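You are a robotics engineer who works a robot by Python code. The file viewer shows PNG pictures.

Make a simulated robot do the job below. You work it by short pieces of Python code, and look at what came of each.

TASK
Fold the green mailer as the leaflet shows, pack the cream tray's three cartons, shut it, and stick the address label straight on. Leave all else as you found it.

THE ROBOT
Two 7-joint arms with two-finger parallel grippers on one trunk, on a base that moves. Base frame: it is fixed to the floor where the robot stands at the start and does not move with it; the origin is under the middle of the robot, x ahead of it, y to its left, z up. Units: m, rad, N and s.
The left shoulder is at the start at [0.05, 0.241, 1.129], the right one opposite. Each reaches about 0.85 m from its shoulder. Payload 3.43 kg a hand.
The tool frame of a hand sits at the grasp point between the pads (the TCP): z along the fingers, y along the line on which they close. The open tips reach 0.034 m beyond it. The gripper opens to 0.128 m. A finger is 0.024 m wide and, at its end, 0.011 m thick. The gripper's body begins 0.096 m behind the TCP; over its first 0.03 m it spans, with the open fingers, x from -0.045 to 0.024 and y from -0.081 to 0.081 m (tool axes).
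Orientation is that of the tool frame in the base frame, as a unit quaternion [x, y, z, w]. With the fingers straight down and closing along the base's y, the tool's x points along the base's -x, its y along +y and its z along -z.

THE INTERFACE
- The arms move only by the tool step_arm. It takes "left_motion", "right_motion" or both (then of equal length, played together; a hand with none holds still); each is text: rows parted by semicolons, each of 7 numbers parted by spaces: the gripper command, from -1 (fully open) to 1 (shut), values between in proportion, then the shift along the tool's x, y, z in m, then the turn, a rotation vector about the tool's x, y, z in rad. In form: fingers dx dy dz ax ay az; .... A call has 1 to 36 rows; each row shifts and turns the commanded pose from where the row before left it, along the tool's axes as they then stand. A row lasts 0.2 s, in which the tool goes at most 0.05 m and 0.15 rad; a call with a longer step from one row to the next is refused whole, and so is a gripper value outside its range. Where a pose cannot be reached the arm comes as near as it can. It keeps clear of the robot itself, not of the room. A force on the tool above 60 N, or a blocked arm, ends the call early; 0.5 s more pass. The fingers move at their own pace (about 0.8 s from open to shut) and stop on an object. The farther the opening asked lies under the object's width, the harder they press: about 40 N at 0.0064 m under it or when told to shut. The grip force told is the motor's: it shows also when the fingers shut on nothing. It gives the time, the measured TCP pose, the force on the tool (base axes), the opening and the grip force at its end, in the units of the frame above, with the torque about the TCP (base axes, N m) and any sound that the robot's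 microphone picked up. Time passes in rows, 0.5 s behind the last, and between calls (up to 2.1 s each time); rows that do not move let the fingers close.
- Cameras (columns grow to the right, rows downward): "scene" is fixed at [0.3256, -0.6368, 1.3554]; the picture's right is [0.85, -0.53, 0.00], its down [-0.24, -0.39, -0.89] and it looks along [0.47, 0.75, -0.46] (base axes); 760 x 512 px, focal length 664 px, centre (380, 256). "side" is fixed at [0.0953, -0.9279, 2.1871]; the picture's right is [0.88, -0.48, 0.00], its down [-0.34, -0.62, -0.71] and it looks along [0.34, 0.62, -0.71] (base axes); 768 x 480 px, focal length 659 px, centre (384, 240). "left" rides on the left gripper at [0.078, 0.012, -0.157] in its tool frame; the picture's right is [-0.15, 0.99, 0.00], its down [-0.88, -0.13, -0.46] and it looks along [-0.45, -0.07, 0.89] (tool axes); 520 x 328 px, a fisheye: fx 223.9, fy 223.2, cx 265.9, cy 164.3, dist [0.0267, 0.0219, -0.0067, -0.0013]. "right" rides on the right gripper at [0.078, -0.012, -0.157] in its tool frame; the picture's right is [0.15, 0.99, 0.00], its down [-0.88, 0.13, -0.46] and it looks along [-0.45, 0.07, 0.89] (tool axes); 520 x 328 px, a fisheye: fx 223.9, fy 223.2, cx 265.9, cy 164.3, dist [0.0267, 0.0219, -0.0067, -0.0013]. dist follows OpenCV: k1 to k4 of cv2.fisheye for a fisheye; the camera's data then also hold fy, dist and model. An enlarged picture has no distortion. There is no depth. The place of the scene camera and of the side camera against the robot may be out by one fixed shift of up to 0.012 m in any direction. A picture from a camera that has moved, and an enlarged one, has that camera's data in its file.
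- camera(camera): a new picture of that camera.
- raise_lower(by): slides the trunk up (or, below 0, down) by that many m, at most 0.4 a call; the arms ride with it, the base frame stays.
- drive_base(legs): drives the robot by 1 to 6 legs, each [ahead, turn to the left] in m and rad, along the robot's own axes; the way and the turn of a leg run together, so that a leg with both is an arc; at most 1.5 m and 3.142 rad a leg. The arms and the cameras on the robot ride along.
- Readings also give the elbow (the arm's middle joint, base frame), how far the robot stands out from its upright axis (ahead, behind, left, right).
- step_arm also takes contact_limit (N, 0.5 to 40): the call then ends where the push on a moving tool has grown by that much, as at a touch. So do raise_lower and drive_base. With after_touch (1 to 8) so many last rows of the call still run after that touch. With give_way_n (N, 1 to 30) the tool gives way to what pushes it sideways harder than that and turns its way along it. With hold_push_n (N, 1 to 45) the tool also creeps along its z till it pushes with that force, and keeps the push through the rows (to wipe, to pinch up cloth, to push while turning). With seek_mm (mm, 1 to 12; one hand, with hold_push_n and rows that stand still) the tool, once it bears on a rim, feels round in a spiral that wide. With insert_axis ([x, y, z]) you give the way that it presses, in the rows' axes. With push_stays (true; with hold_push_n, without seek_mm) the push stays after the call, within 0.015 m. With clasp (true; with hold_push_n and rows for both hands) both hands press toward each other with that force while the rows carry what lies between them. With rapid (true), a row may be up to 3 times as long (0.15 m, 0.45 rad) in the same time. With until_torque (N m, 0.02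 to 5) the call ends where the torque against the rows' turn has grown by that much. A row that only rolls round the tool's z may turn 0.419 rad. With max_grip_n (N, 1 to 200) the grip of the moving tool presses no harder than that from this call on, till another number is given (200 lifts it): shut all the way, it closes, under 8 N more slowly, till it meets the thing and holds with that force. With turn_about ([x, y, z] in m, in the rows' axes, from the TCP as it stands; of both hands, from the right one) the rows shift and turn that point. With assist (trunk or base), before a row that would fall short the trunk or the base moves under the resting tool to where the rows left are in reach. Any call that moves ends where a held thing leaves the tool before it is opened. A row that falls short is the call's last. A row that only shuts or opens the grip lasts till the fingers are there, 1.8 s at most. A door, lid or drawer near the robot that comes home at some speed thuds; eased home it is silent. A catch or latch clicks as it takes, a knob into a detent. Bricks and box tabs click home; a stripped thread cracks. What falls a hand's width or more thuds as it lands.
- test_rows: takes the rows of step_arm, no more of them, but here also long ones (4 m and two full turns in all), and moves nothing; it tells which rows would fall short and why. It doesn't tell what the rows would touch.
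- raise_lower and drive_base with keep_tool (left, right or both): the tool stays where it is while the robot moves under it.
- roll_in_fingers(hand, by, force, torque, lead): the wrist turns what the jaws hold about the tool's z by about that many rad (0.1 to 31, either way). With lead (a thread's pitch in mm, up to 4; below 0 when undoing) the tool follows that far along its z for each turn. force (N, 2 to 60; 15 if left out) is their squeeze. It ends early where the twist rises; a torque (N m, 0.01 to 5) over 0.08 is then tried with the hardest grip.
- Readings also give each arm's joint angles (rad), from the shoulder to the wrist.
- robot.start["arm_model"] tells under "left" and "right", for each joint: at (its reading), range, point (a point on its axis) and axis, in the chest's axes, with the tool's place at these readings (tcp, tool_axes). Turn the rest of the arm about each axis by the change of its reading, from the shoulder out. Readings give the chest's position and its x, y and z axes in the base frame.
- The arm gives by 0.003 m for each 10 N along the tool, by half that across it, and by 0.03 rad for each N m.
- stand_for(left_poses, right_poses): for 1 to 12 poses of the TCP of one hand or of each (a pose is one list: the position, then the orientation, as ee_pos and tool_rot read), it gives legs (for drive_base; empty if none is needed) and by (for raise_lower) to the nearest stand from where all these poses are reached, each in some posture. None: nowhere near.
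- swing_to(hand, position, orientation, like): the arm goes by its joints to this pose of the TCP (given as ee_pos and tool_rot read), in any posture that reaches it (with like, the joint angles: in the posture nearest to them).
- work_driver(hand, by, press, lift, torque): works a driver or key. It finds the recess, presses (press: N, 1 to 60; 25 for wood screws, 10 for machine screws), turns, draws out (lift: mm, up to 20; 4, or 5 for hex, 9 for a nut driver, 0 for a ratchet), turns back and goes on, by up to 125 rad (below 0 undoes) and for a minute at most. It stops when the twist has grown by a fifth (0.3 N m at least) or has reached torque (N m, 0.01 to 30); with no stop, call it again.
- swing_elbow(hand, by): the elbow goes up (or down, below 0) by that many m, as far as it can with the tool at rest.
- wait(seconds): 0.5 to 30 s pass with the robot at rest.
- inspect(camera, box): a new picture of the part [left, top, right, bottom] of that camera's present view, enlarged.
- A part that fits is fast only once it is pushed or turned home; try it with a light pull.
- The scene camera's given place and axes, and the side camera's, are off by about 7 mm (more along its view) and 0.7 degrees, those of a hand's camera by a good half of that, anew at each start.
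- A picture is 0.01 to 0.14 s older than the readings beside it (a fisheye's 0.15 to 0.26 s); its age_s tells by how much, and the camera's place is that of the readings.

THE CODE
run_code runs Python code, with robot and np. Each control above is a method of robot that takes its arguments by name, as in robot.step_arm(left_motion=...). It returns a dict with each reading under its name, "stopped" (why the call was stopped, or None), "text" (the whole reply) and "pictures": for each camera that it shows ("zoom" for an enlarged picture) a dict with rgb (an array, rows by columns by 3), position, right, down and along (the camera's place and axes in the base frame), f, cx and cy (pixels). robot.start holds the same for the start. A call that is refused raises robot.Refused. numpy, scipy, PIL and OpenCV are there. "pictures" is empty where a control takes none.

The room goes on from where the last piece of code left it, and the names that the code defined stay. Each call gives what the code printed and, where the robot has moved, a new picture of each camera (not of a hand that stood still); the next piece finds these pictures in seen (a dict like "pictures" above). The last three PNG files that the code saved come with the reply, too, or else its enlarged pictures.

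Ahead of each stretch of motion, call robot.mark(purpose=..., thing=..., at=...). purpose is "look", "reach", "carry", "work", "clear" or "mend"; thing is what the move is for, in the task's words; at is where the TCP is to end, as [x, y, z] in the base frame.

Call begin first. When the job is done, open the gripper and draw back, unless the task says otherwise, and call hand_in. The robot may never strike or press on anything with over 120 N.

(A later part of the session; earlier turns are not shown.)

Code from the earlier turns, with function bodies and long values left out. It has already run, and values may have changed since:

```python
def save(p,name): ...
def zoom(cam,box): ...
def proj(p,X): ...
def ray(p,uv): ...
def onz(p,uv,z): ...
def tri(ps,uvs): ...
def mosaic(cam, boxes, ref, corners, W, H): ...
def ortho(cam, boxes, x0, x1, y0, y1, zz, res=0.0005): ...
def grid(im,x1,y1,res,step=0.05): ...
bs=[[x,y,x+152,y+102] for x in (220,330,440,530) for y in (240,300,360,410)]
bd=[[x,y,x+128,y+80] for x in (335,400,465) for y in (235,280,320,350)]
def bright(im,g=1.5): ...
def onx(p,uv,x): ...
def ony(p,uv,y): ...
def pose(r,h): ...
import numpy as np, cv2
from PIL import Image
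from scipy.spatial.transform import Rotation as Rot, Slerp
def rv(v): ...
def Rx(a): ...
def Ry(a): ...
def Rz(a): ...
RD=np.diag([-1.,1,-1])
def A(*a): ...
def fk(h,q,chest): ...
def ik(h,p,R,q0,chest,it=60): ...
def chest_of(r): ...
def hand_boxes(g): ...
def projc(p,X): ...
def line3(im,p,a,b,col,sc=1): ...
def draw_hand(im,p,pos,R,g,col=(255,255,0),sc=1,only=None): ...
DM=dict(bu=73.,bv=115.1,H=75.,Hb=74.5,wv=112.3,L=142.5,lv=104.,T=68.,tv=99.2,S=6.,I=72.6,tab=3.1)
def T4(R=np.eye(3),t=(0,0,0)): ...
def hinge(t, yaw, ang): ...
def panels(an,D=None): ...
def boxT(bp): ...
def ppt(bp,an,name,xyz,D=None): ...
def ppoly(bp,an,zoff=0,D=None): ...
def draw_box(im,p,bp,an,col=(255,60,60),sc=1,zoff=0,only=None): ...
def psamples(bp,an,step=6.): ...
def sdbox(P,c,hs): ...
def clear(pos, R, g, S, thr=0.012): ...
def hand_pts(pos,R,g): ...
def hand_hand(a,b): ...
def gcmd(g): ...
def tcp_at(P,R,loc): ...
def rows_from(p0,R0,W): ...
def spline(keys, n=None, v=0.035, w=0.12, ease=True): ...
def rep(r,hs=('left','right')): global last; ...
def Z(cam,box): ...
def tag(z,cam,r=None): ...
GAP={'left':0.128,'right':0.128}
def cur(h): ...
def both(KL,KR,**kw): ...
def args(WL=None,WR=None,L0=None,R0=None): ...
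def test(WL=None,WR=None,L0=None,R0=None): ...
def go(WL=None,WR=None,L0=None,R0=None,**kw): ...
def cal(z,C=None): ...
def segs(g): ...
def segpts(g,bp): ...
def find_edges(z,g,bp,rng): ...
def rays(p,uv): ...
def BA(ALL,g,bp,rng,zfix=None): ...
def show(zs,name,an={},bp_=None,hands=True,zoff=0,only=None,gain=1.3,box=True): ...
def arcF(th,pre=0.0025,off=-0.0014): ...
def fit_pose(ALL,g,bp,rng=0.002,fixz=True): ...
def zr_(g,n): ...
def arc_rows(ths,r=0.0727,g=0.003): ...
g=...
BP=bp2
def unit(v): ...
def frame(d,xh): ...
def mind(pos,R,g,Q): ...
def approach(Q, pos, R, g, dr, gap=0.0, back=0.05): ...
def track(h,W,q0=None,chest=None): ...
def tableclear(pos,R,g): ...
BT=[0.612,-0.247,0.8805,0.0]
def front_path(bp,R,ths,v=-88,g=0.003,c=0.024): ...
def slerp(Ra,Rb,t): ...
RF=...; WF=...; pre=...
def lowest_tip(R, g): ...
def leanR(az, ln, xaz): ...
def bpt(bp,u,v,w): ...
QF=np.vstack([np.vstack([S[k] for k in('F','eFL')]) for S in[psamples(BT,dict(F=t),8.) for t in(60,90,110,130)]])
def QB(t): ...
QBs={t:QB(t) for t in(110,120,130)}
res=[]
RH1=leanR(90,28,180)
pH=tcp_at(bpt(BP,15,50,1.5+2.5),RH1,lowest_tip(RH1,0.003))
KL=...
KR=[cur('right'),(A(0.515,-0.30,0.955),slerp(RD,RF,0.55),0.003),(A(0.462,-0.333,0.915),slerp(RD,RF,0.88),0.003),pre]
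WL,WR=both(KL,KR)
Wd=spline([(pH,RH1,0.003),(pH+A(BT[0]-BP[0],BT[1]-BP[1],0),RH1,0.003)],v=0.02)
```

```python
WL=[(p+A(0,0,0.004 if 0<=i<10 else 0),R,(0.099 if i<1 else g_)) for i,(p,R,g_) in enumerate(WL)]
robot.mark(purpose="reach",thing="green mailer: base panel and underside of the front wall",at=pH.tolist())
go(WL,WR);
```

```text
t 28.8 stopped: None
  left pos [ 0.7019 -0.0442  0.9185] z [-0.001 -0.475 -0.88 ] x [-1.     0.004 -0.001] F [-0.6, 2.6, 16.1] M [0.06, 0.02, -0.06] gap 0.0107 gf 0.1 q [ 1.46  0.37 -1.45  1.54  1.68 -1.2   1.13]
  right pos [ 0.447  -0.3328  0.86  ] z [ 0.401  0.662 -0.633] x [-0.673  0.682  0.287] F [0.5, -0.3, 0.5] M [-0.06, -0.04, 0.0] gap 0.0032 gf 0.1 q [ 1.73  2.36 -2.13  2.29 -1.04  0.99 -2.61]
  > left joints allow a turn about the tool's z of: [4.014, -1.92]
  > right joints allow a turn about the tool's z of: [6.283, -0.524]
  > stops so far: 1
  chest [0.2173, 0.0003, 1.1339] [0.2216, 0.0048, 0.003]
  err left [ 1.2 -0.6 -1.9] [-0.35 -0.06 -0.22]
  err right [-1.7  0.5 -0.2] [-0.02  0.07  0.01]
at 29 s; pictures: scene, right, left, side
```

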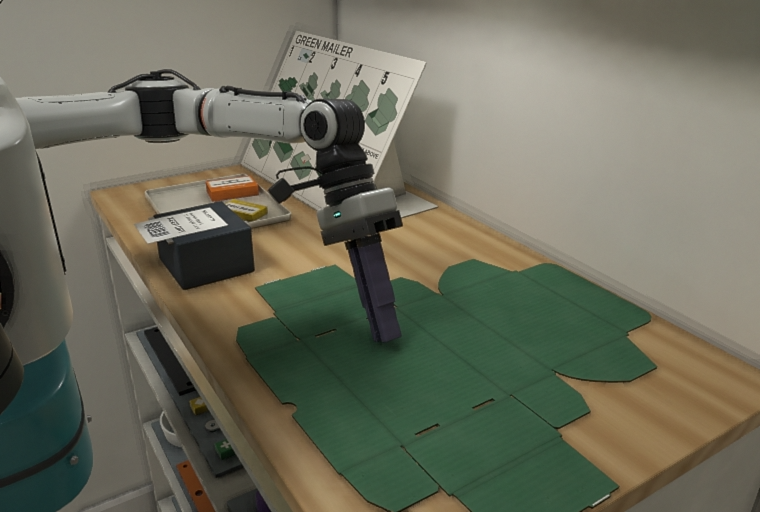

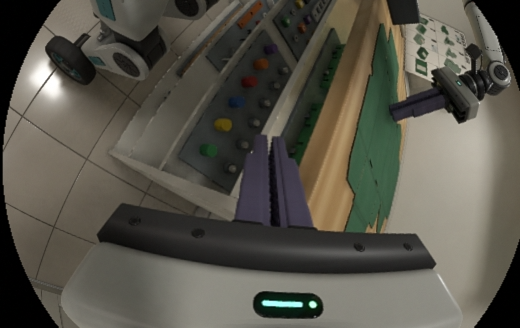

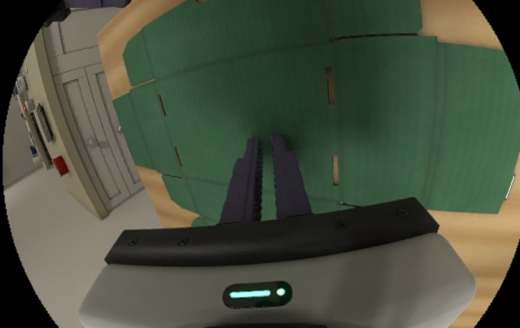

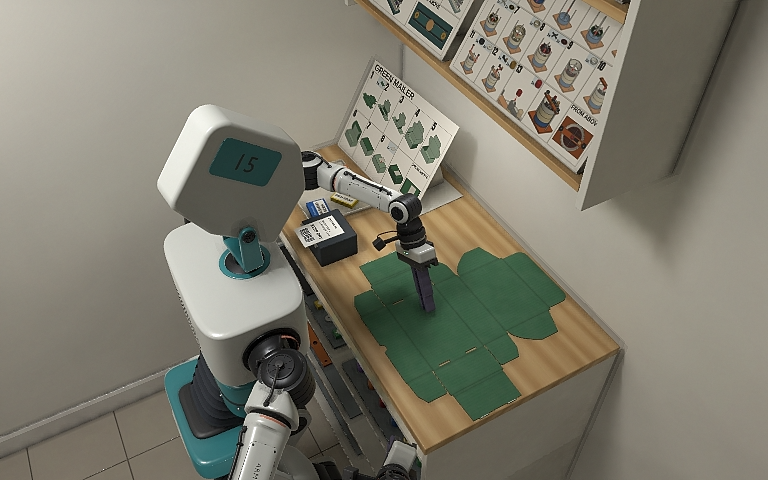

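```python
ZD3=[Z('side',b_) for b_ in bd]+[Z('scene',b_) for b_ in bs]
b2=list(BP)
for rg_ in(0.007,0.004,0.002): b2=fit_pose(ZD3,g,b2,rg_)
print(np.round(b2,4));BP=b2
p,R,_=cur('left')
tipL=p+R@lowest_tip(R,0.0107);print('tip',tipL)
dR=Rz(-BP[3]);tip_new=dR@(tipL-A(*BP[:3]))+A(*BT[:3])
Wd=spline([(p,R,0.003),(tip_new-dR@(tipL-p),dR@R,0.003)],v=0.018)
print(len(Wd));t_=test(WL=Wd)
robot.mark(purpose="carry",thing="green mailer: slide it to the bench corner",at=Wd[-1][0].tolist())
go(WL=Wd,hold_push_n=12,insert_axis=(R.T@A(0,0,-1)).tolist(),push_stays=True);
```

```text
[12, 14, 18, 16, 10, 15, 41, 44, 24, 24, 32, 30, 11, 12, 8, 5, 7, 0, 5, 7, 14, 1, 22, 10, 16, 11, 15, 17] 0.21
[46, 34, 35, 35, 19, 29, 67, 72, 25, 30, 39, 33, 46, 33, 8, 5, 17, 5, 26, 30, 13, 0, 30, 12, 17, 12, 15, 17] 0.17
[44, 34, 35, 36, 18, 30, 67, 74, 25, 36, 44, 39, 47, 32, 8, 5, 22, 6, 28, 31, 14, 4, 30, 13, 18, 12, 16, 20] 0.16
[ 0.6874 -0.1055  0.8805  0.9983]
tip [ 0.70193009 -0.04595633  0.88081397]
11
TEST: every row is in reach
t 31.7 stopped: None
  left pos [ 0.6262 -0.1843  0.9162] z [-0.002 -0.47  -0.883] x [-1.     0.017 -0.006] F [2.4, 4.5, 10.6] M [0.08, -0.07, 0.01] gap 0.0032 gf 0.0 q [ 1.48  0.01 -1.49  1.48  1.52 -1.16  1.45]
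  right pos [ 0.4475 -0.3325  0.8601] z [ 0.4    0.663 -0.633] x [-0.674  0.681  0.287] F [0.6, 0.0, 0.1] M [0.0, 0.02, 0.01] gap 0.0032 gf 0.1 q [ 1.73  2.36 -2.13  2.29 -1.04  0.99 -2.61]
  > left joints allow a turn about the tool's z of: [4.363, -1.571]
  > stops so far: 1
  chest [0.2191, 0.0, 1.1334] [0.2216, 0.0049, 0.003]
  err left [-1.4  1.7 -2.3] [ 0.33 -0.31  0.25]
at 32 s; pictures: scene, left, side, 190_zoom.png, 191_zoom.png, 192_zoom.png
```

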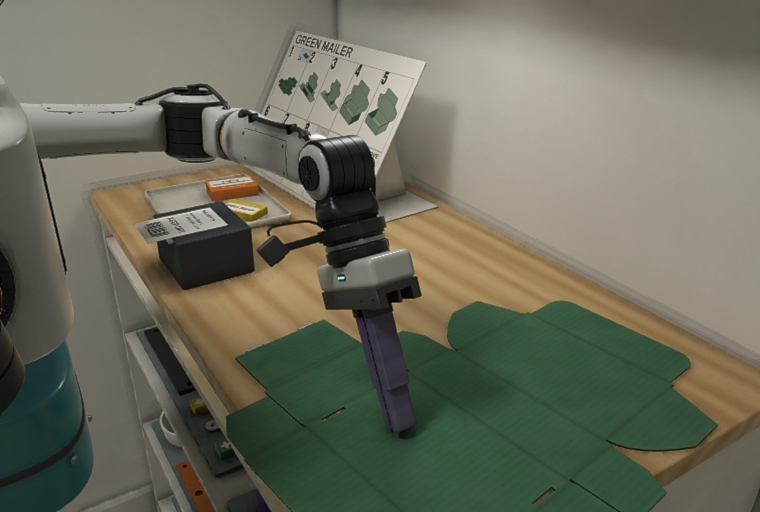

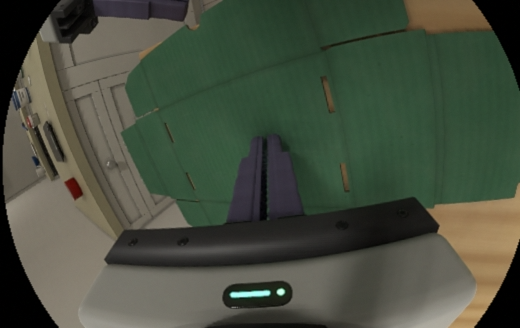

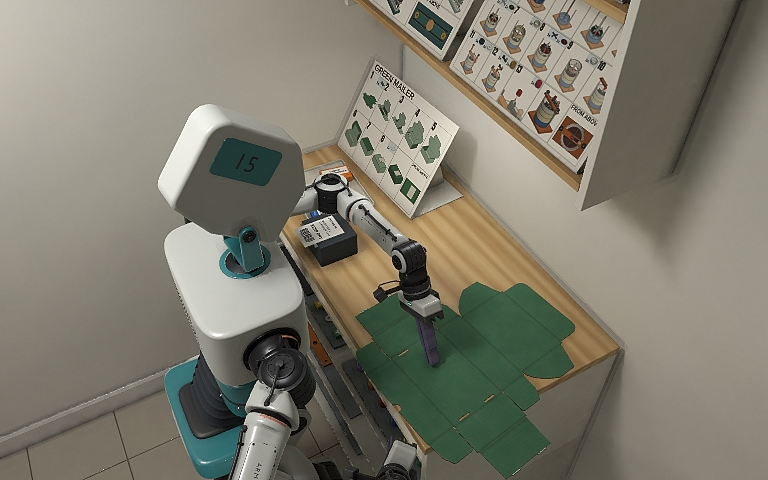

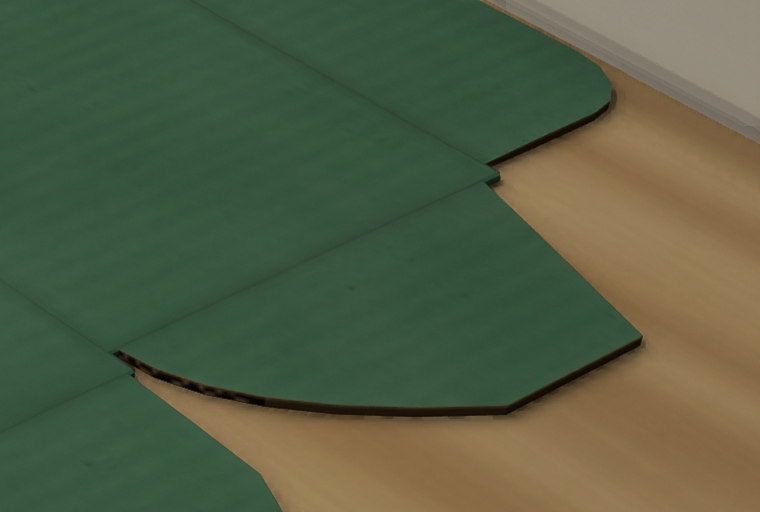

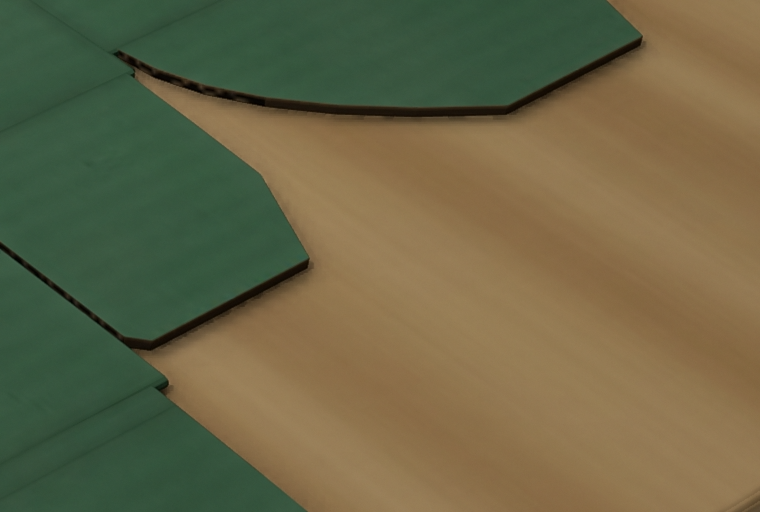

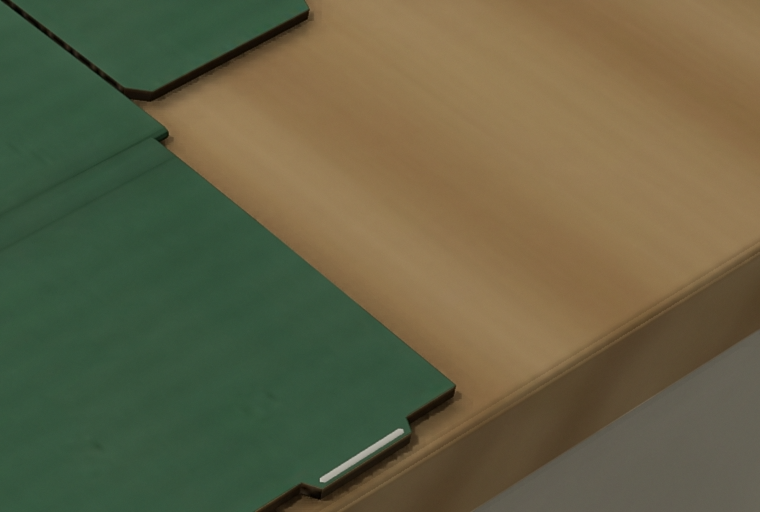

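```python
def ray2(p,uv):
    if p.get('model')=='fisheye':
        q=cv2.fisheye.undistortPoints(np.array([[uv]],float),np.array([[p['f'],0,p['cx']],[0,p['fy'],p['cy']],[0,0,1.]]),np.array(p['dist'],float))[0,0]
        return unit(p['along']+p['right']*q[0]+p['down']*q[1])
    return ray(p,uv)
zD=Z('side',[345,270,595,480]);zc=cal(zD)
o=ortho(None,[zc],0.40,1.05,-0.56,0.08,0.882,0.0005)
Image.fromarray(grid(bright(o,1.2),1.05,0.08,0.0005,0.05)).save('a.png')
best=None
ZD3=[Z('side',[x,y,x+128,y+80]) for x in (340,410,470) for y in (275,335,398)]
for yaw in(4,6,8,10,12):
    t=Rz(yaw)@A(-0.015,-0.059,0);b2=[0.626+t[0],-0.188+t[1],0.8805,yaw]
    n=sum(len(find_edges(z,g,b2,0.004)) for z in ZD3)
    if best is None or n>best[0]: best=(n,b2)
b2=best[1]
for rg_ in(0.007,0.004,0.002): b2=fit_pose(ZD3,g,b2,rg_)
print(np.round(b2,4));BP=b2
show([zD],'b.png',zoff=1.5)
for n_,pt in(('F',(DM['H'],110,0)),('F',(DM['H'],0,0)),('F',(DM['H'],-110,0)),('dR',(64,86,0))): print(n_,ppt(BP,{},n_,pt).round(4))
```

```text
[10, 0, 1, 3, 15, 18, 1, 21, 25] 0.27
[41, 35, 20, 12, 25, 52, 22, 34, 36] 0.17
[42, 33, 23, 12, 32, 59, 22, 35, 38] 0.18
[ 0.6353 -0.2393  0.8805  8.6892]
F [ 0.5092 -0.3699  0.8805]
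F [ 0.4926 -0.2611  0.8805]
F [ 0.4759 -0.1524  0.8805]
dR [ 0.8886 -0.3686  0.8805]
at 32 s; pictures: a.png, b.png
```

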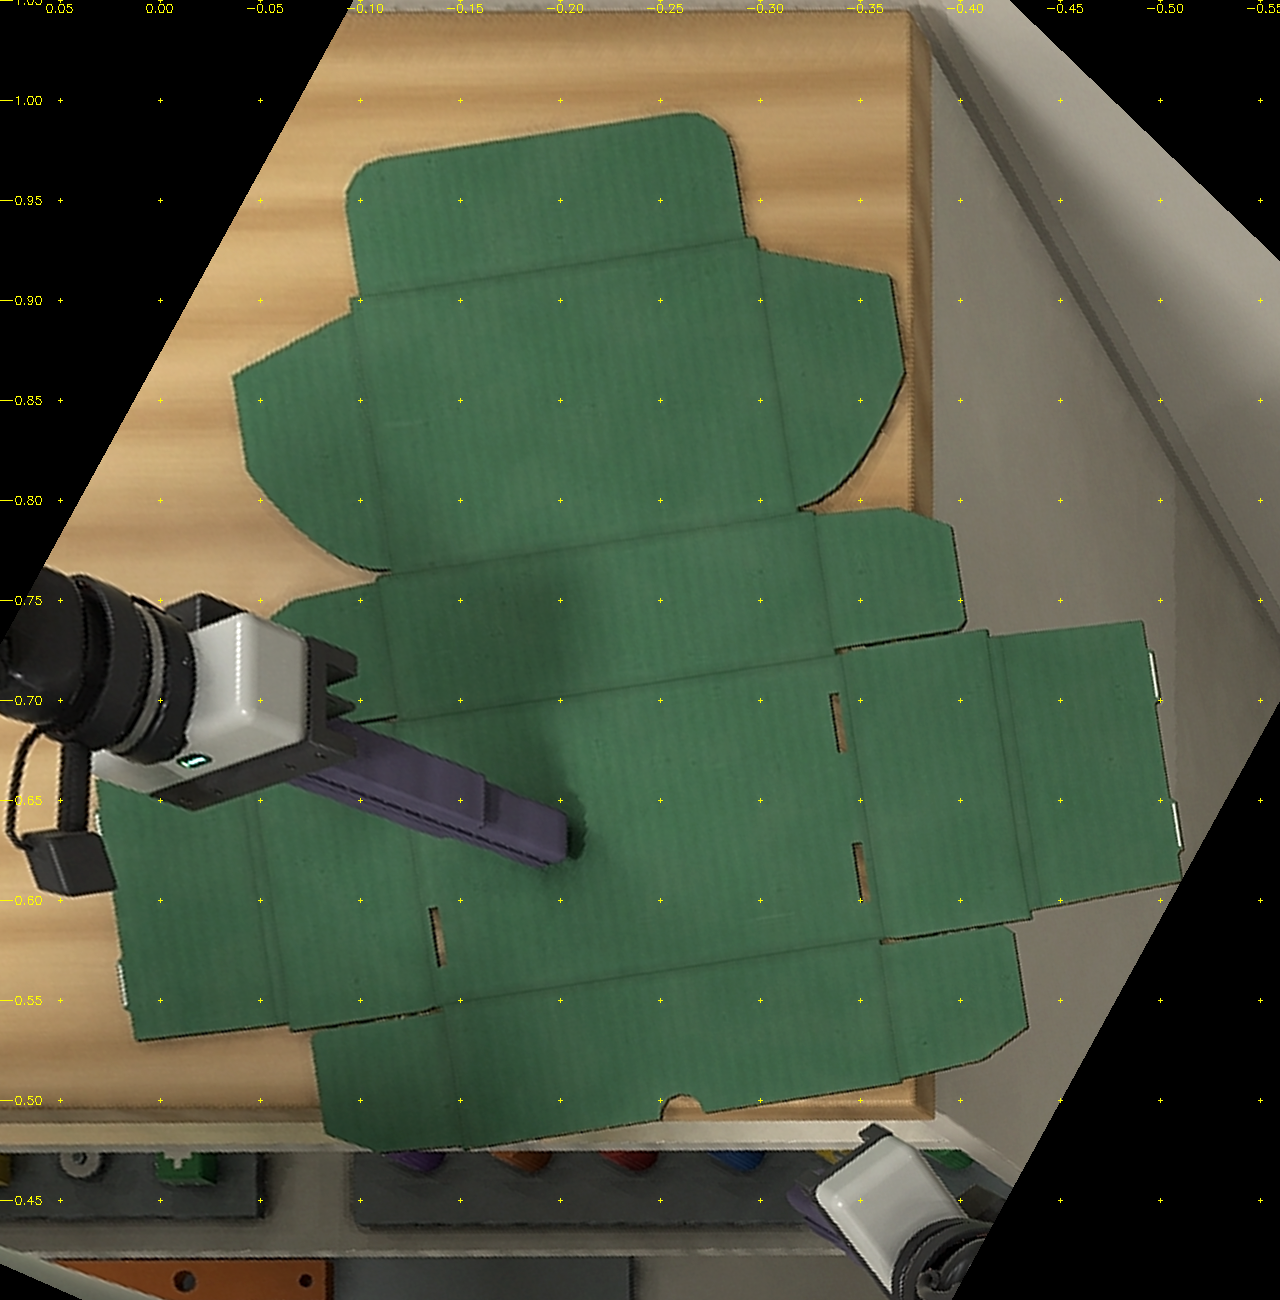

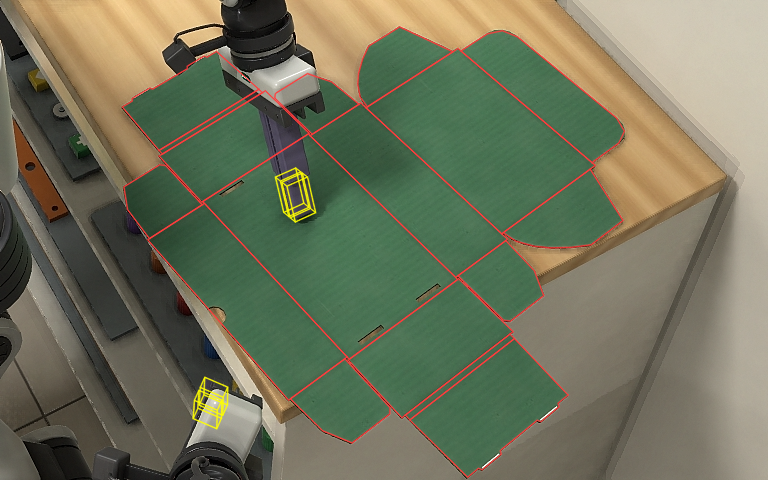

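```python
def piv(bp,P,dy):
    c=Rz(dy)@(A(*bp[:3])-P)+P;return [c[0],c[1],bp[2],bp[3]+dy]
p,R,_=cur('left');PV=p+R@lowest_tip(R,0.003);print('pivot',PV)
RV=frame((0.0,0.12,-0.99),(-1,0.45,0))
WP=[]
for dy in np.linspace(0,-12.7,7):
    b=piv(BP,PV,dy);S=psamples(b,{},3.)
    tip=bpt(b,80,-210,-13)
    WP.append((approach(S['iR'],tcp_at(tip,RV,(0,0,0.034)),RV,0.003,Rz(b[3])@A(-1,0,0),back=0.02),RV,0.003))
    print(WP[-1][0].round(4),clear(*WP[-1],S,0.015)[:4])
pre=WP[0][0]+A(0.010,0,0)
KR=[cur('right'),(A(0.47,-0.38,0.925),slerp(RF,RV,0.15),0.003),(A(0.60,-0.425,0.96),slerp(RF,RV,0.6),0.003),(pre+A(0,0,0.042),RV,0.003),(pre,RV,0.003)]
WR=spline(KR);S=psamples(BP,{},5.)
print(len(WR),[clear(*w,S,0.03)[:1] for w in WR]);print([round(tableclear(*w)*1000) for w in WR])
t_=test(WR=WR+WP);print(track('right',WR+WP)[-1])
```

```text
pivot [ 0.61434419 -0.18903317  0.8802377 ]
[ 0.7522 -0.438   0.9013] [(np.float64(0.0), 'tip-1', 'iR'), (np.float64(7.1), 'tip+1', 'iR'), (np.float64(10.7), 'tip+1', 'oR'), (np.float64(11.1), 'tip+1', 'sR')]
[ 0.7427 -0.4429  0.9013] [(np.float64(0.0), 'tip-1', 'iR'), (np.float64(6.5), 'tip+1', 'iR'), (np.float64(10.0), 'tip+1', 'oR'), (np.float64(10.6), 'tip+1', 'sR')]
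[ 0.7333 -0.4475  0.9013] [(np.float64(0.0), 'tip-1', 'iR'), (np.float64(6.2), 'tip+1', 'iR'), (np.float64(9.6), 'tip+1', 'oR'), (np.float64(10.2), 'tip+1', 'sR')]
[ 0.7234 -0.4518  0.9013] [(np.float64(0.0), 'tip-1', 'iR'), (np.float64(5.6), 'tip+1', 'iR'), (np.float64(9.0), 'tip+1', 'oR'), (np.float64(9.6), 'tip+1', 'sR')]
[ 0.7136 -0.4556  0.9013] [(np.float64(0.0), 'tip-1', 'iR'), (np.float64(5.2), 'tip+1', 'iR'), (np.float64(8.7), 'tip+1', 'oR'), (np.float64(9.1), 'tip+1', 'sR')]
[ 0.7035 -0.4591  0.9013] [(np.float64(0.0), 'tip-1', 'iR'), (np.float64(4.7), 'tip+1', 'iR'), (np.float64(8.4), 'tip+1', 'oR'), (np.float64(8.4), 'tip+1', 'sR')]
[ 0.6931 -0.4622  0.9013] [(np.float64(0.0), 'tip-1', 'iR'), (np.float64(4.1), 'tip+1', 'iR'), (np.float64(7.6), 'tip+1', 'sR'), (np.float64(8.1), 'tip+1', 'oR')]
15 [[], [(np.float64(22.0), 'tip+1', 'F')], [(np.float64(21.6), 'tip+1', 'F')], [(np.float64(24.0), 'tip-1', 'F')], [(np.float64(24.6), 'tip-1', 'eFR')], [], [], [], [], [], [], [], [(np.float64(24.8), 'tip-1', 'iR')], [(np.float64(10.1), 'tip-1', 'iR')], [(np.float64(10.0), 'tip-1', 'iR')]]
[22, 18, 19, 19, 32, 44, 55, 59, 60, 59, 58, 55, 50, 42, 42]
TEST: every row is in reach
(array([ 1.60198316,  1.21428948, -1.60797327,  1.40010567, -1.43940893,  1.54335123, -2.54081002]), np.float64(0.00018309855128437102), array([ 0.39433537, -0.5252334 ,  1.13693586]))
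at 32 s; pictures: scene, side
```

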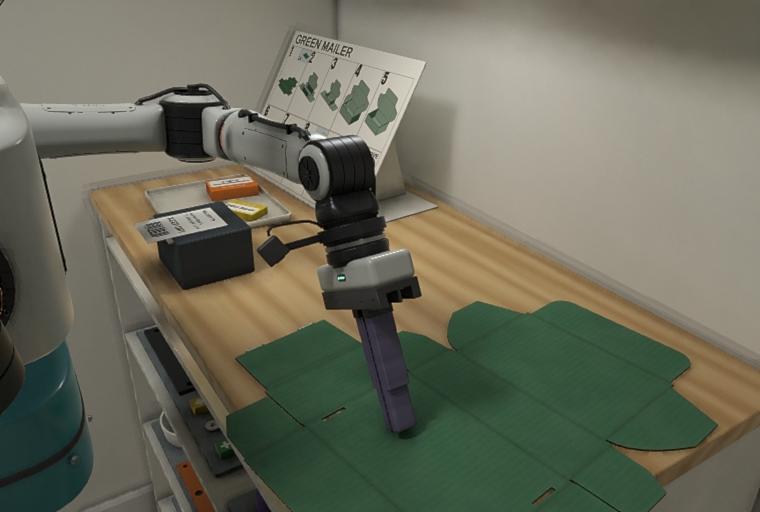

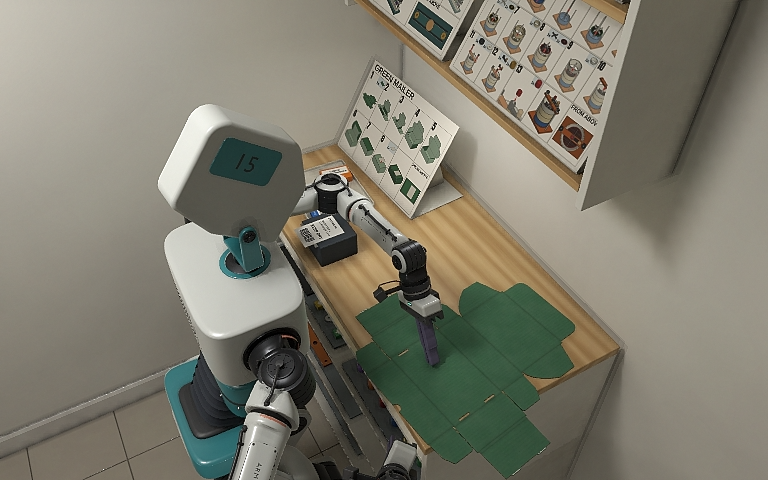

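```python
PV=A(0.626,-0.189,0.882)
WP=[]
for dy in (0,-1,-2.6,-4.6,-6.8,-9,-10.8,-12.1,-12.7):
    b=piv(BP,PV,dy);S=psamples(b,{},3.)
    WP.append((approach(S['iR'],tcp_at(bpt(b,80,-210,-13),RV,(0,0,0.034)),RV,0.003,Rz(b[3])@A(-1,0,0),back=0.02),RV,0.003))
robot.mark(purpose="reach",thing="green mailer: side wall's rear edge",at=pre.tolist())
go(WR=WR)
robot.mark(purpose="work",thing="green mailer: turn it square to the bench corner",at=WP[-1][0].tolist())
go(WR=[((pre+WP[0][0])/2,RV,0.003)]+WP)
def measure_flat(b0,boxes=None,cams=('side',)):
    zs=[Z('side',[x,y,x+128,y+80]) for x in (340,410,470) for y in (275,335,398)]
    best=None
    for dy in(-4,-2,0,2,4):
        for dx in(-0.006,0,0.006):
            b=piv(b0,A(*b0[:3]),dy);b[0]+=dx
            n=sum(len(find_edges(z,g,b,0.004)) for z in zs)
            if best is None or n>best[0]: best=(n,b)
    b=best[1]
    for rg_ in(0.007,0.004,0.002): b=fit_pose(zs,g,b,rg_)
    print(np.round(b,4));return b
BP=measure_flat(piv(BP,PV,-12.7))
show([Z('side',[345,270,595,480])],'a.png',zoff=1.5)
```

```text
t 35.3 stopped: None
  left pos [ 0.6262 -0.1845  0.9159] z [-0.004 -0.47  -0.883] x [-1.     0.017 -0.004] F [0.2, 5.4, 12.4] M [0.13, -0.03, 0.02] gap 0.0032 gf 0.1 q [ 1.48  0.01 -1.48  1.48  1.53 -1.16  1.44]
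  right pos [ 0.7625 -0.4373  0.9036] z [ 0.002  0.122 -0.993] x [-0.912  0.407  0.049] F [0.4, 0.9, -0.1] M [-0.01, 0.0, 0.0] gap 0.0032 gf 0.0 q [ 1.59  0.95 -1.59  1.08 -1.44  1.56 -2.6 ]
  > right joints allow a turn about the tool's z of: [5.585, -0.349]
  > stops so far: 1
  chest [0.2191, 0.0002, 1.1324] [0.2216, 0.0049, 0.003]
  err right [0.3 0.7 2.3] [ 0.1  -0.08 -0.11]
t 37.6 stopped: None
  left pos [ 0.6237 -0.1871  0.9177] z [-0.019 -0.477 -0.879] x [-1.     0.025  0.008] F [-2.9, 1.2, 12.3] M [-0.03, 0.1, -0.15] gap 0.0027 gf 0.0 q [ 1.47  0.   -1.48  1.48  1.54 -1.16  1.44]
  right pos [ 0.6927 -0.4598  0.8999] z [-0.     0.114 -0.993] x [-0.914  0.403  0.047] F [1.8, 1.2, -0.2] M [0.01, -0.09, 0.01] gap 0.003 gf 0.2 q [ 1.62  1.21 -1.63  1.4  -1.44  1.54 -2.53]
  > right joints allow a turn about the tool's z of: [5.411, -0.349]
  > stops so far: 1
  chest [0.2187, -0.0001, 1.1325] [0.2216, 0.0049, 0.003]
  err right [-0.7 -0.2 -1.4] [-0.35 -0.    0.15]
[33, 18, 20, 14, 20, 48, 20, 23, 25] 0.18
[54, 36, 23, 22, 23, 49, 20, 26, 29] 0.17
[54, 38, 24, 21, 25, 50, 20, 26, 28] 0.13
[ 0.6209 -0.2437  0.8805 -1.9633]
at 38 s; pictures: scene, right, left, side, a.png
```

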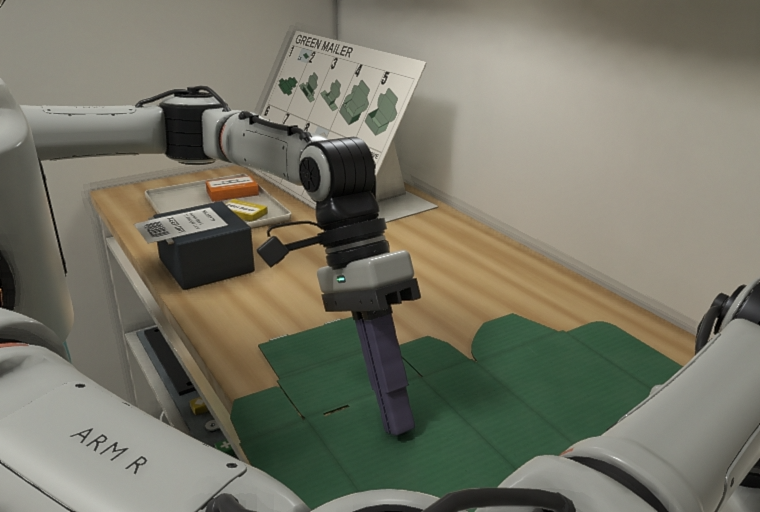

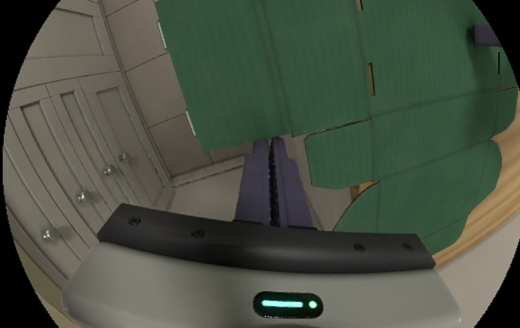

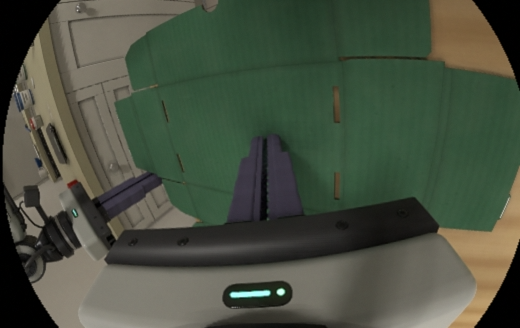

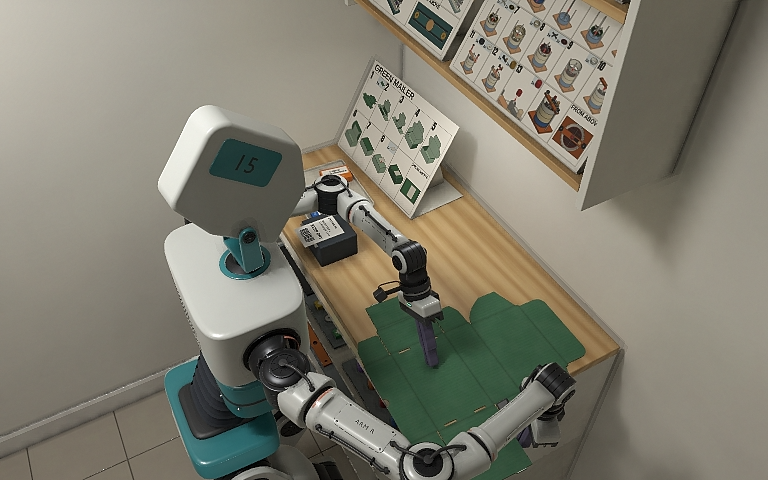

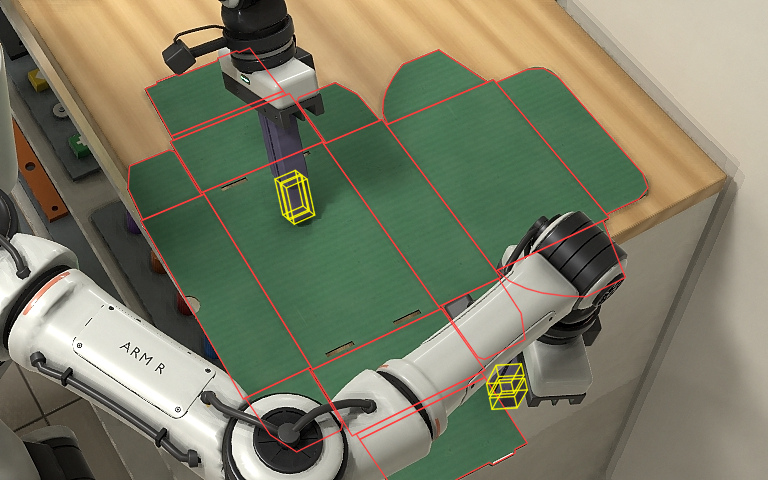

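```python
def back_pose(bp,an,d,ins,rad=82,g=0.003,xh=(0,0,1)):
    # rod under the right dust flap; ins: mm that its nose reaches in from the flap's outer edge
    R=Rz(bp[3])@frame(d,xh);S=psamples(bp,an,3.);Q=np.vstack([S['dR'],S['lid']])
    M=panels(an)['lid'][0];n=Rz(bp[3])@M[:3,2]
    E=ppt(bp,an,'dR',(64,rad,0));dd=R[:,2];vdir=Rz(bp[3])@A(0,1,0)
    tip=E+dd*(ins/1000)/(dd@vdir)
    p=approach(Q,tcp_at(tip,R,(0,0,0.034)),R,g,n,back=0.06)
    return (p,R,g),S
BK=[(0,0,0,(0.52,0.68,-0.52),22,76),(6,3,6,(0.52,0.72,-0.46),27,76),(15,5,10,(0.50,0.80,-0.33),42,74),(30,5,10,(0.48,0.87,-0.12),55,72),(45,5,10,(0.45,0.89,-0.02),60,72),(60,5,10,(0.37,0.93,-0.04),64,74),(75,5,10,(0.28,0.95,-0.1),66,76),(90,5,10,(0.2,0.96,-0.17),68,78),(105,5,10,(0.16,0.95,-0.24),68,78),(120,5,10,(0.14,0.95,-0.28),68,78)]
KB=[]
for B_,l_,a_,d,ins,rad in BK:
    w,S=back_pose(BP,dict(B=B_,lid=l_,dR=a_),d,ins,rad);KB.append(w)
    print(B_,w[0].round(3),'tab',round(tableclear(*w)*1000),[(float(a),b,c) for a,b,c in clear(*w,S,0.02) if c not in('dR',)][:4])
preB=(KB[0][0]+A(-0.004,-0.006,-0.008),KB[0][1],0.003)
KR=[cur('right'),(A(0.725,-0.462,0.905),slerp(RV,preB[1],0.1),0.003),(A(0.775,-0.455,0.90),slerp(RV,preB[1],0.6),0.003),preB]
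WR=spline(KR);S=psamples(BP,{},5.)
print(len(WR),[clear(*w,S,0.03)[:1] for w in WR]);print([round(tableclear(*w)*1000) for w in WR])
WB=spline([preB]+KB,v=0.025,w=0.1,ease=False)
for t in track('right',WR+WB)[::3]: print(t[0].round(2),round(t[1],4),t[2].round(2))
print(len(WB))
RH2=leanR(145,50,145)
pH2=tcp_at(bpt(BP,0,50,1.5),RH2,lowest_tip(RH2,0.003))
for B_ in(100,110,120,130):
    print(B_,clear(pH2,RH2,0.003,{k:v for k,v in psamples(BP,dict(B=B_,lid=8,dL=0),6.).items() if k!='base'},0.06)[:3])
```

```text
0 [ 0.835 -0.418  0.86 ] tab 7 [(9.3, 'body', 'iR'), (11.1, 'body2', 'iR'), (16.2, 'body', 'eBR')]
6 [ 0.839 -0.415  0.881] tab 3 []
15 [ 0.841 -0.402  0.906] tab 5 [(19.0, 'body', 'eBR')]
30 [ 0.832 -0.391  0.944] tab 49 [(16.2, 'body', 'eBR'), (18.6, 'tip-1', 'lid')]
45 [ 0.812 -0.386  0.978] tab 79 [(18.0, 'tip-1', 'lid')]
60 [ 0.781 -0.382  1.004] tab 105 [(17.4, 'tip-1', 'lid')]
75 [ 0.742 -0.38   1.02 ] tab 126 [(14.0, 'tip-1', 'lid')]
90 [ 0.699 -0.376  1.026] tab 129 [(6.9, 'tip-1', 'lid')]
105 [ 0.662 -0.375  1.021] tab 122 [(1.7, 'tip-1', 'lid'), (14.8, 'tip+1', 'lid')]
120 [ 0.63  -0.374  1.01 ] tab 110 [(0.0, 'tip-1', 'lid'), (11.2, 'tip+1', 'lid')]
20 [[(np.float64(-0.8), 'tip-1', 'iR')], [(np.float64(10.1), 'tip-1', 'iR')], [(np.float64(12.6), 'tip+1', 'eBR')], [(np.float64(9.9), 'tip+1', 'eBR')], [(np.float64(7.2), 'tip+1', 'eBR')], [(np.float64(8.6), 'tip+1', 'eBR')], [(np.float64(10.8), 'tip+1', 'eBR')], [(np.float64(11.3), 'tip-1', 'eBR')], [(np.float64(10.7), 'tip-1', 'eBR')], [(np.float64(13.0), 'tip-1', 'eBR')], [(np.float64(17.3), 'tip-1', 'eBR')], [(np.float64(19.4), 'tip+1', 'dR')], [(np.float64(13.0), 'tip+1', 'dR')], [(np.float64(5.6), 'tip+1', 'dR')], [(np.float64(3.3), 'tip+1', 'dR')], [(np.float64(5.3), 'tip+1', 'dR')], [(np.float64(7.4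), 'tip-1', 'dR')], [(np.float64(4.6), 'body', 'iR')], [(np.float64(3.0), 'body', 'iR')], [(np.float64(3.1), 'body2', 'iR')]]
[64, 63, 62, 60, 58, 56, 54, 53, 51, 50, 49, 48, 43, 39, 33, 28, 22, 17, 14, 13]
[ 1.62  1.19 -1.63  1.37 -1.42  1.54 -2.53] 0.0001 [ 0.4  -0.52  1.14]
[ 1.59  1.07 -1.6   1.06 -1.28  1.57 -2.49] 0.0 [ 0.43 -0.5   1.13]
[ 1.53  1.   -1.56  0.83 -1.11  1.58 -2.36] 0.0 [ 0.45 -0.49  1.13]
[ 1.46  0.99 -1.51  0.71 -0.95  1.55 -2.18] 0.0 [ 0.45 -0.49  1.11]
[ 1.37  1.   -1.46  0.67 -0.8   1.46 -1.98] 0.0 [ 0.45 -0.49  1.1 ]
[ 1.25  1.02 -1.41  0.74 -0.64  1.26 -1.76] 0.0 [ 0.44 -0.5   1.08]
[ 1.14  1.03 -1.38  0.83 -0.52  1.05 -1.61] 0.0 [ 0.43 -0.5   1.06]
[ 1.14  1.   -1.32  0.78 -0.43  1.13 -1.65] 0.0 [ 0.44 -0.49  1.06]
[ 1.07  0.96 -1.19  0.69 -0.24  1.31 -1.78] 0.0 [ 0.44 -0.48  1.05]
[ 1.04  1.09 -1.14  0.9  -0.16  1.36 -1.74] 0.0 [ 0.41 -0.51  1.06]
[ 1.08  1.27 -1.16  1.12 -0.22  1.44 -1.66] 0.0 [ 0.37 -0.53  1.09]
[ 1.06  1.47 -1.18  1.38 -0.27  1.45 -1.67] 0.0 [ 0.31 -0.55  1.11]
15
100 [(np.float64(40.0), 'fin+1', 'oL'), (np.float64(43.1), 'fin-1', 'F'), (np.float64(43.5), 'tip+1', 'oL')]
110 [(np.float64(19.3), 'body', 'dL'), (np.float64(28.4), 'body2', 'dL'), (np.float64(40.0), 'fin+1', 'oL')]
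120 [(np.float64(-4.6), 'body', 'dL'), (np.float64(-2.3), 'body2', 'dL'), (np.float64(16.2), 'body', 'lid')]
130 [(np.float64(-16.4), 'body', 'dL'), (np.float64(-9.6), 'body', 'lid'), (np.float64(-9.0), 'body2', 'dL')]
at 38 s; pictures: none, as the robot has not moved
```

```python
BK=[(0,0,0,(0.46,0.66,-0.60),19,88),(7,3,6,(0.47,0.69,-0.55),22,86),(16,5,10,(0.48,0.78,-0.40),36,80),(30,5,10,(0.48,0.86,-0.16),55,74),(45,5,10,(0.45,0.89,-0.02),60,72),(60,5,10,(0.37,0.93,-0.04),64,74),(75,5,10,(0.28,0.95,-0.1),66,76),(90,5,10,(0.2,0.96,-0.17),68,78),(105,5,10,(0.16,0.95,-0.24),68,78),(120,5,10,(0.14,0.95,-0.28),68,78)]
KB=[]
for B_,l_,a_,d,ins,rad in BK:
    w,S=back_pose(BP,dict(B=B_,lid=l_,dR=a_),d,ins,rad);KB.append(w)
    if B_<40: print(B_,w[0].round(3),'tab',round(tableclear(*w)*1000),[(float(a),b,c) for a,b,c in clear(*w,S,0.02) if c not in('dR',)][:4])
preB=(KB[0][0]+A(-0.001,-0.010,-0.002),KB[0][1],0.003)
KR=[cur('right'),(A(0.725,-0.466,0.905),slerp(RV,preB[1],0.1),0.003),(A(0.79,-0.465,0.895),slerp(RV,preB[1],0.62),0.003),preB]
WR=spline(KR);S=psamples(BP,{},5.)
print(len(WR),[[float(x[0]) for x in clear(*w,S,0.03)[:1]] for w in WR]);print([round(tableclear(*w)*1000) for w in WR])
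WB=spline([preB]+KB,v=0.025,w=0.1,ease=False);print([round(tableclear(*w)*1000) for w in WB])
print([round(t[0][3],2) for t in track('right',WR+WB)])
QBs={}
for t in(110,120,130):
    S=psamples(BP,dict(B=t,lid=8),8.);QBs[t]=np.vstack([S[k] for k in('B','eBL','lid','dL','tuck')])
for az,ln,u in[(145,50,-15),(145,55,-15),(155,50,-15),(155,55,-15),(160,55,-20),(165,50,-20)]:
    R=leanR(az,ln,az);p=tcp_at(bpt(BP,u,50,1.5),R,lowest_tip(R,0.003))
    W=spline([cur('left'),(p,R,0.003)]);T=track('left',W)[-1]
    print(az,ln,u,[round(mind(p,R,0.003,QBs[t])*1000) for t in QBs],T[0].round(2),round(T[1],4),'cam',(p+R@A(0.088,0,-0.172)).round(3),robot.test_rows(**args(WL=W))['text'][:120])
```

```text
0 [ 0.846 -0.421  0.857] tab 10 []
7 [ 0.847 -0.419  0.884] tab 7 []
16 [ 0.844 -0.407  0.91 ] tab 7 []
30 [ 0.834 -0.391  0.943] tab 47 [(18.3, 'body', 'eBR')]
20 [[-0.6], [9.9], [16.8], [14.4], [12.6], [16.0], [19.8], [21.9], [23.3], [27.1], [27.2], [22.5], [17.5], [15.0], [13.6], [11.7], [10.7], [8.9], [8.3], [8.3]]
[64, 66, 66, 65, 63, 62, 60, 60, 59, 59, 59, 59, 56, 52, 46, 39, 32, 26, 22, 20]
[8, 7, 6, 15, 30, 46, 68, 82, 98, 113, 125, 128, 129, 125, 119, 110]
[np.float64(1.37), np.float64(1.28), np.float64(1.16), np.float64(1.05), np.float64(0.95), np.float64(0.85), np.float64(0.77), np.float64(0.69), np.float64(0.62), np.float64(0.56), np.float64(0.5), np.float64(0.44), np.float64(0.39), np.float64(0.38), np.float64(0.42), np.float64(0.48), np.float64(0.54), np.float64(0.6), np.float64(0.63), np.float64(0.65), np.float64(0.72), np.float64(0.72), np.float64(0.71), np.float64(0.7), np.float64(0.7), np.float64(0.71), np.float64(0.76), np.float64(0.84), np.float64(0.9), np.float64(0.98), np.float64(1.05), np.float64(1.13), np.float64(1.2), np.float64(1.29), np.float64(1.38), np.float64(1.46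)]
145 50 -15 [33, 5, -16] [ 1.69 -0.15 -1.87  1.97  0.65 -1.3   1.78] 0.0 cam [ 0.438 -0.075  0.956] every row is in reach
145 55 -15 [44, 16, -9] [ 1.67 -0.16 -1.92  2.01  0.51 -1.35  1.87] 0.0 cam [ 0.434 -0.071  0.938] every row is in reach
155 50 -15 [48, 19, -9] [ 1.74 -0.28 -1.88  1.89  0.74 -1.42  1.94] 0.0 cam [ 0.42  -0.106  0.956] every row is in reach
155 55 -15 [56, 30, 0] [ 1.72 -0.3  -1.92  1.92  0.63 -1.48  2.02] 0.0 cam [ 0.415 -0.104  0.938] every row is in reach
160 55 -20 [62, 41, 9] [ 1.74 -0.37 -1.92  1.87  0.71 -1.54  2.1 ] 0.0 cam [ 0.403 -0.12   0.938] every row is in reach
165 50 -20 [61, 36, 3] [ 1.68 -0.38 -1.84  1.79  0.79 -1.59  2.01] 0.0 cam [ 0.403 -0.14   0.956] every row is in reach
at 38 s; pictures: scene, side
```

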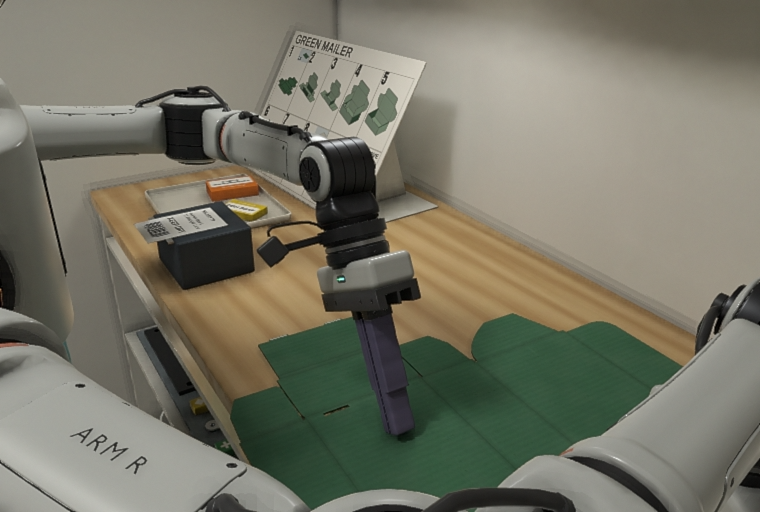

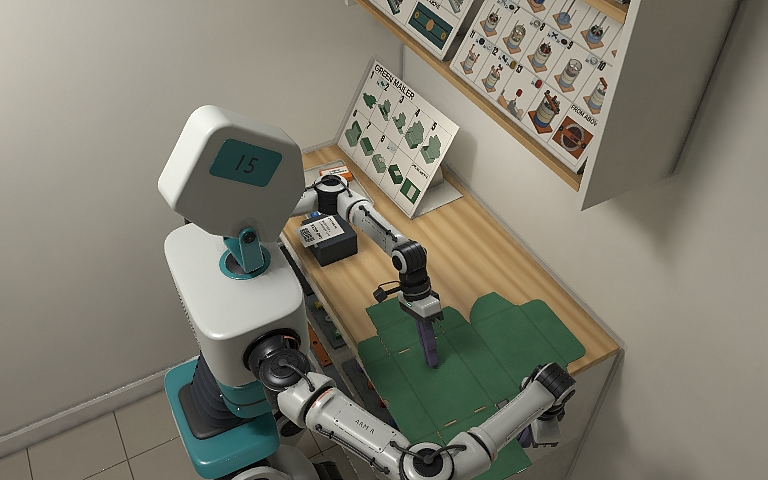

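```python
def est(h):
    p,R=pose(last,h);F=np.array(last[h+'_force'],float);M=np.array(last[h+'_wrist_torque'],float)
    if np.linalg.norm(F)<2.0: return (p,R,GAP[h])
    return (p-R@(A(0.00015,0.00015,0.0003)*(R.T@F)),rv(-0.03*M)@R,GAP[h])
def lowz(R,g): 
    C=np.array([[x,y,0.034] for x in(-0.012,0.012) for y in(-g/2-0.011,g/2+0.011)]);return (C@R[2]).min()
def tip_pose(P,R,g,h=0.0):
    # tip centre over P (x,y), lowest corner h above P's z
    p=np.asarray(P,float)-R@A(0,0,0.034);p[2]=P[2]+h-lowz(R,g);return (p,R,g)
def relean(h,P1,R1,n,lift=0.007,hend=0.002,g=0.003):
    p0,R0,_=cur(h);P0=p0+R0@A(0,0,0.034);P0[2]=P1[2];W=[]
    for i in range(1,n+1):
        s=np.clip((i-1.0)/(n-2),0,1);s=0.5*s+0.5*(0.5-0.5*np.cos(np.pi*s))
        W.append(tip_pose(P0+(P1-P0)*s,slerp(R0,R1,s),g,lift if i<n else hend))
    return W
RH2=leanR(155,53,155)
KR=[cur('right'),(A(0.725,-0.466,0.905),slerp(RV,preB[1],0.2),0.003),(A(0.79,-0.462,0.897),slerp(RV,preB[1],0.8),0.003),preB]
WR=spline(KR,w=0.135);S=psamples(BP,{},5.)
print(len(WR),[[float(x[0]) for x in clear(*w,S,0.03)[:1]] for w in WR]);print([round(float(t[0][3]),2) for t in track('right',WR)])
WL=relean('left',bpt(BP,-9,47,1.5),RH2,len(WR))
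t_=test(WL,WR,L0=est('left'),R0=est('right'))
```

```text
17 [[-2.5], [3.9], [14.0], [13.3], [11.1], [10.0], [12.7], [13.7], [13.2], [16.8], [24.0], [24.6], [18.6], [8.8], [8.0], [7.6], [8.3]]
[1.38, 1.3, 1.19, 1.08, 0.99, 0.91, 0.85, 0.79, 0.75, 0.73, 0.71, 0.7, 0.69, 0.68, 0.67, 0.65, 0.65]
TEST: every row is in reach
at 38 s; pictures: scene, side
```

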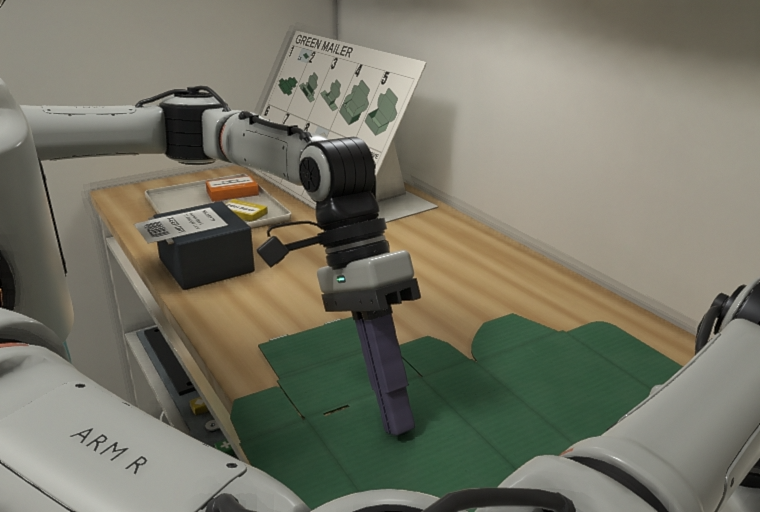

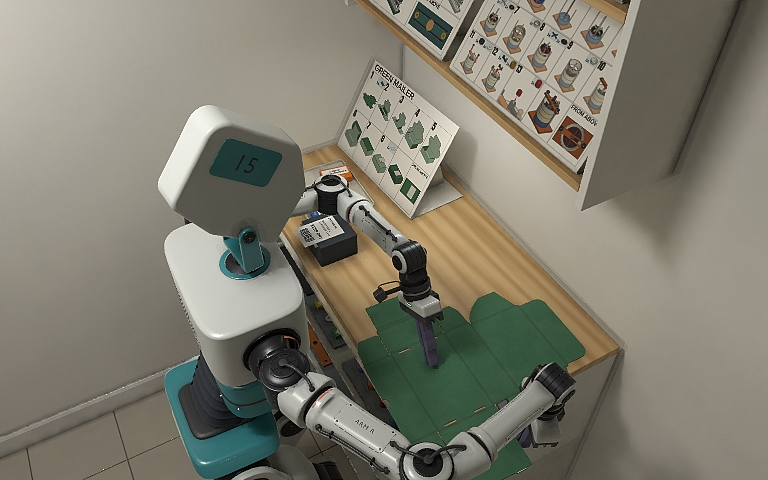

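```python
L0=est('left');R0=est('right')
WR2=[(cur('right')[0]+A(0.005,0,0),cur('right')[1],0.003)]+[(p+A(max(0,0.007-0.003*i),0,0),R,g_) for i,(p,R,g_) in enumerate(WR)]
WL2=[L0]+WL
robot.mark(purpose="reach",thing="green mailer: under the lid's flap",at=preB[0].tolist())
go(WL2,WR2,L0=L0,R0=R0)
def press(h,F,n=4,axis=(0,0,-1)):
    p,R,g_=cur(h)
    return rep(robot.step_arm(**{h+'_motion':zr_(g_,n)},hold_push_n=F,insert_axis=(R.T@A(*axis)).tolist(),push_stays=True))
robot.mark(purpose="work",thing="green mailer: hold the base down",at=WL[-1][0].tolist())
press('left',22)
BP=measure_flat(BP)
show([Z('right',[190,70,350,230]),Z('side',[470,330,598,430])],'a.png',zoff=1.5)
```

```text
t 41.9 stopped: None
  left pos [ 0.5906 -0.1829  0.9126] z [ 0.728 -0.338 -0.597] x [-0.536  0.263 -0.802] F [0.2, -0.2, 3.7] M [-0.03, -0.04, 0.0] gap 0.003 gf 0.1 q [ 1.73 -0.29 -1.9   1.92  0.68 -1.46  1.98]
  right pos [ 0.8447 -0.4311  0.854 ] z [ 0.479  0.641 -0.599] x [0.36  0.479 0.8  ] F [-0.1, -0.5, -0.4] M [-0.06, 0.05, -0.02] gap 0.003 gf 0.0 q [ 1.24  0.93 -1.44  0.65 -0.62  1.15 -1.56]
  > left joints allow a turn about the tool's z of: [0.175, -2.094]
  > right joints allow a turn about the tool's z of: [4.712, -1.396]
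  > stops so far: 1
  chest [0.2195, 0.0003, 1.1319] [0.2216, 0.0049, 0.003]
  err left [ 1.7  2.1 -1.4] [ 0.37 -0.58 -0.33]
  err right [ 0.1 -0.1 -0.8] [-0.03  0.14  0.01]
t 42.9 stopped: None
  left pos [ 0.5901 -0.1852  0.9123] z [ 0.742 -0.344 -0.576] x [-0.519  0.25  -0.817] F [-0.2, 0.6, 21.3] M [-0.19, -0.37, 0.0] gap 0.003 gf 0.0 q [ 1.72 -0.29 -1.92  1.92  0.64 -1.47  2.  ]
  right pos [ 0.8448 -0.4309  0.8542] z [ 0.482  0.639 -0.599] x [0.359 0.48  0.8  ] F [0.4, 0.2, 0.6] M [0.03, 0.0, -0.02] gap 0.003 gf 0.0 q [ 1.24  0.93 -1.44  0.65 -0.62  1.15 -1.56]
  > left joints allow a turn about the tool's z of: [0.0, -2.094]
  > stops so far: 1
  chest [0.2181, 0.0012, 1.1302] [0.2216, 0.0049, 0.003]
[51, 18, 12, 44, 28, 37, 20, 27, 26] 0.14
[49, 18, 15, 42, 33, 45, 20, 32, 31] 0.13
[49, 22, 15, 43, 37, 45, 20, 32, 31] 0.12
[ 0.6216 -0.2432  0.8805 -2.0522]
at 43 s; pictures: scene, right, left, side, a.png
```

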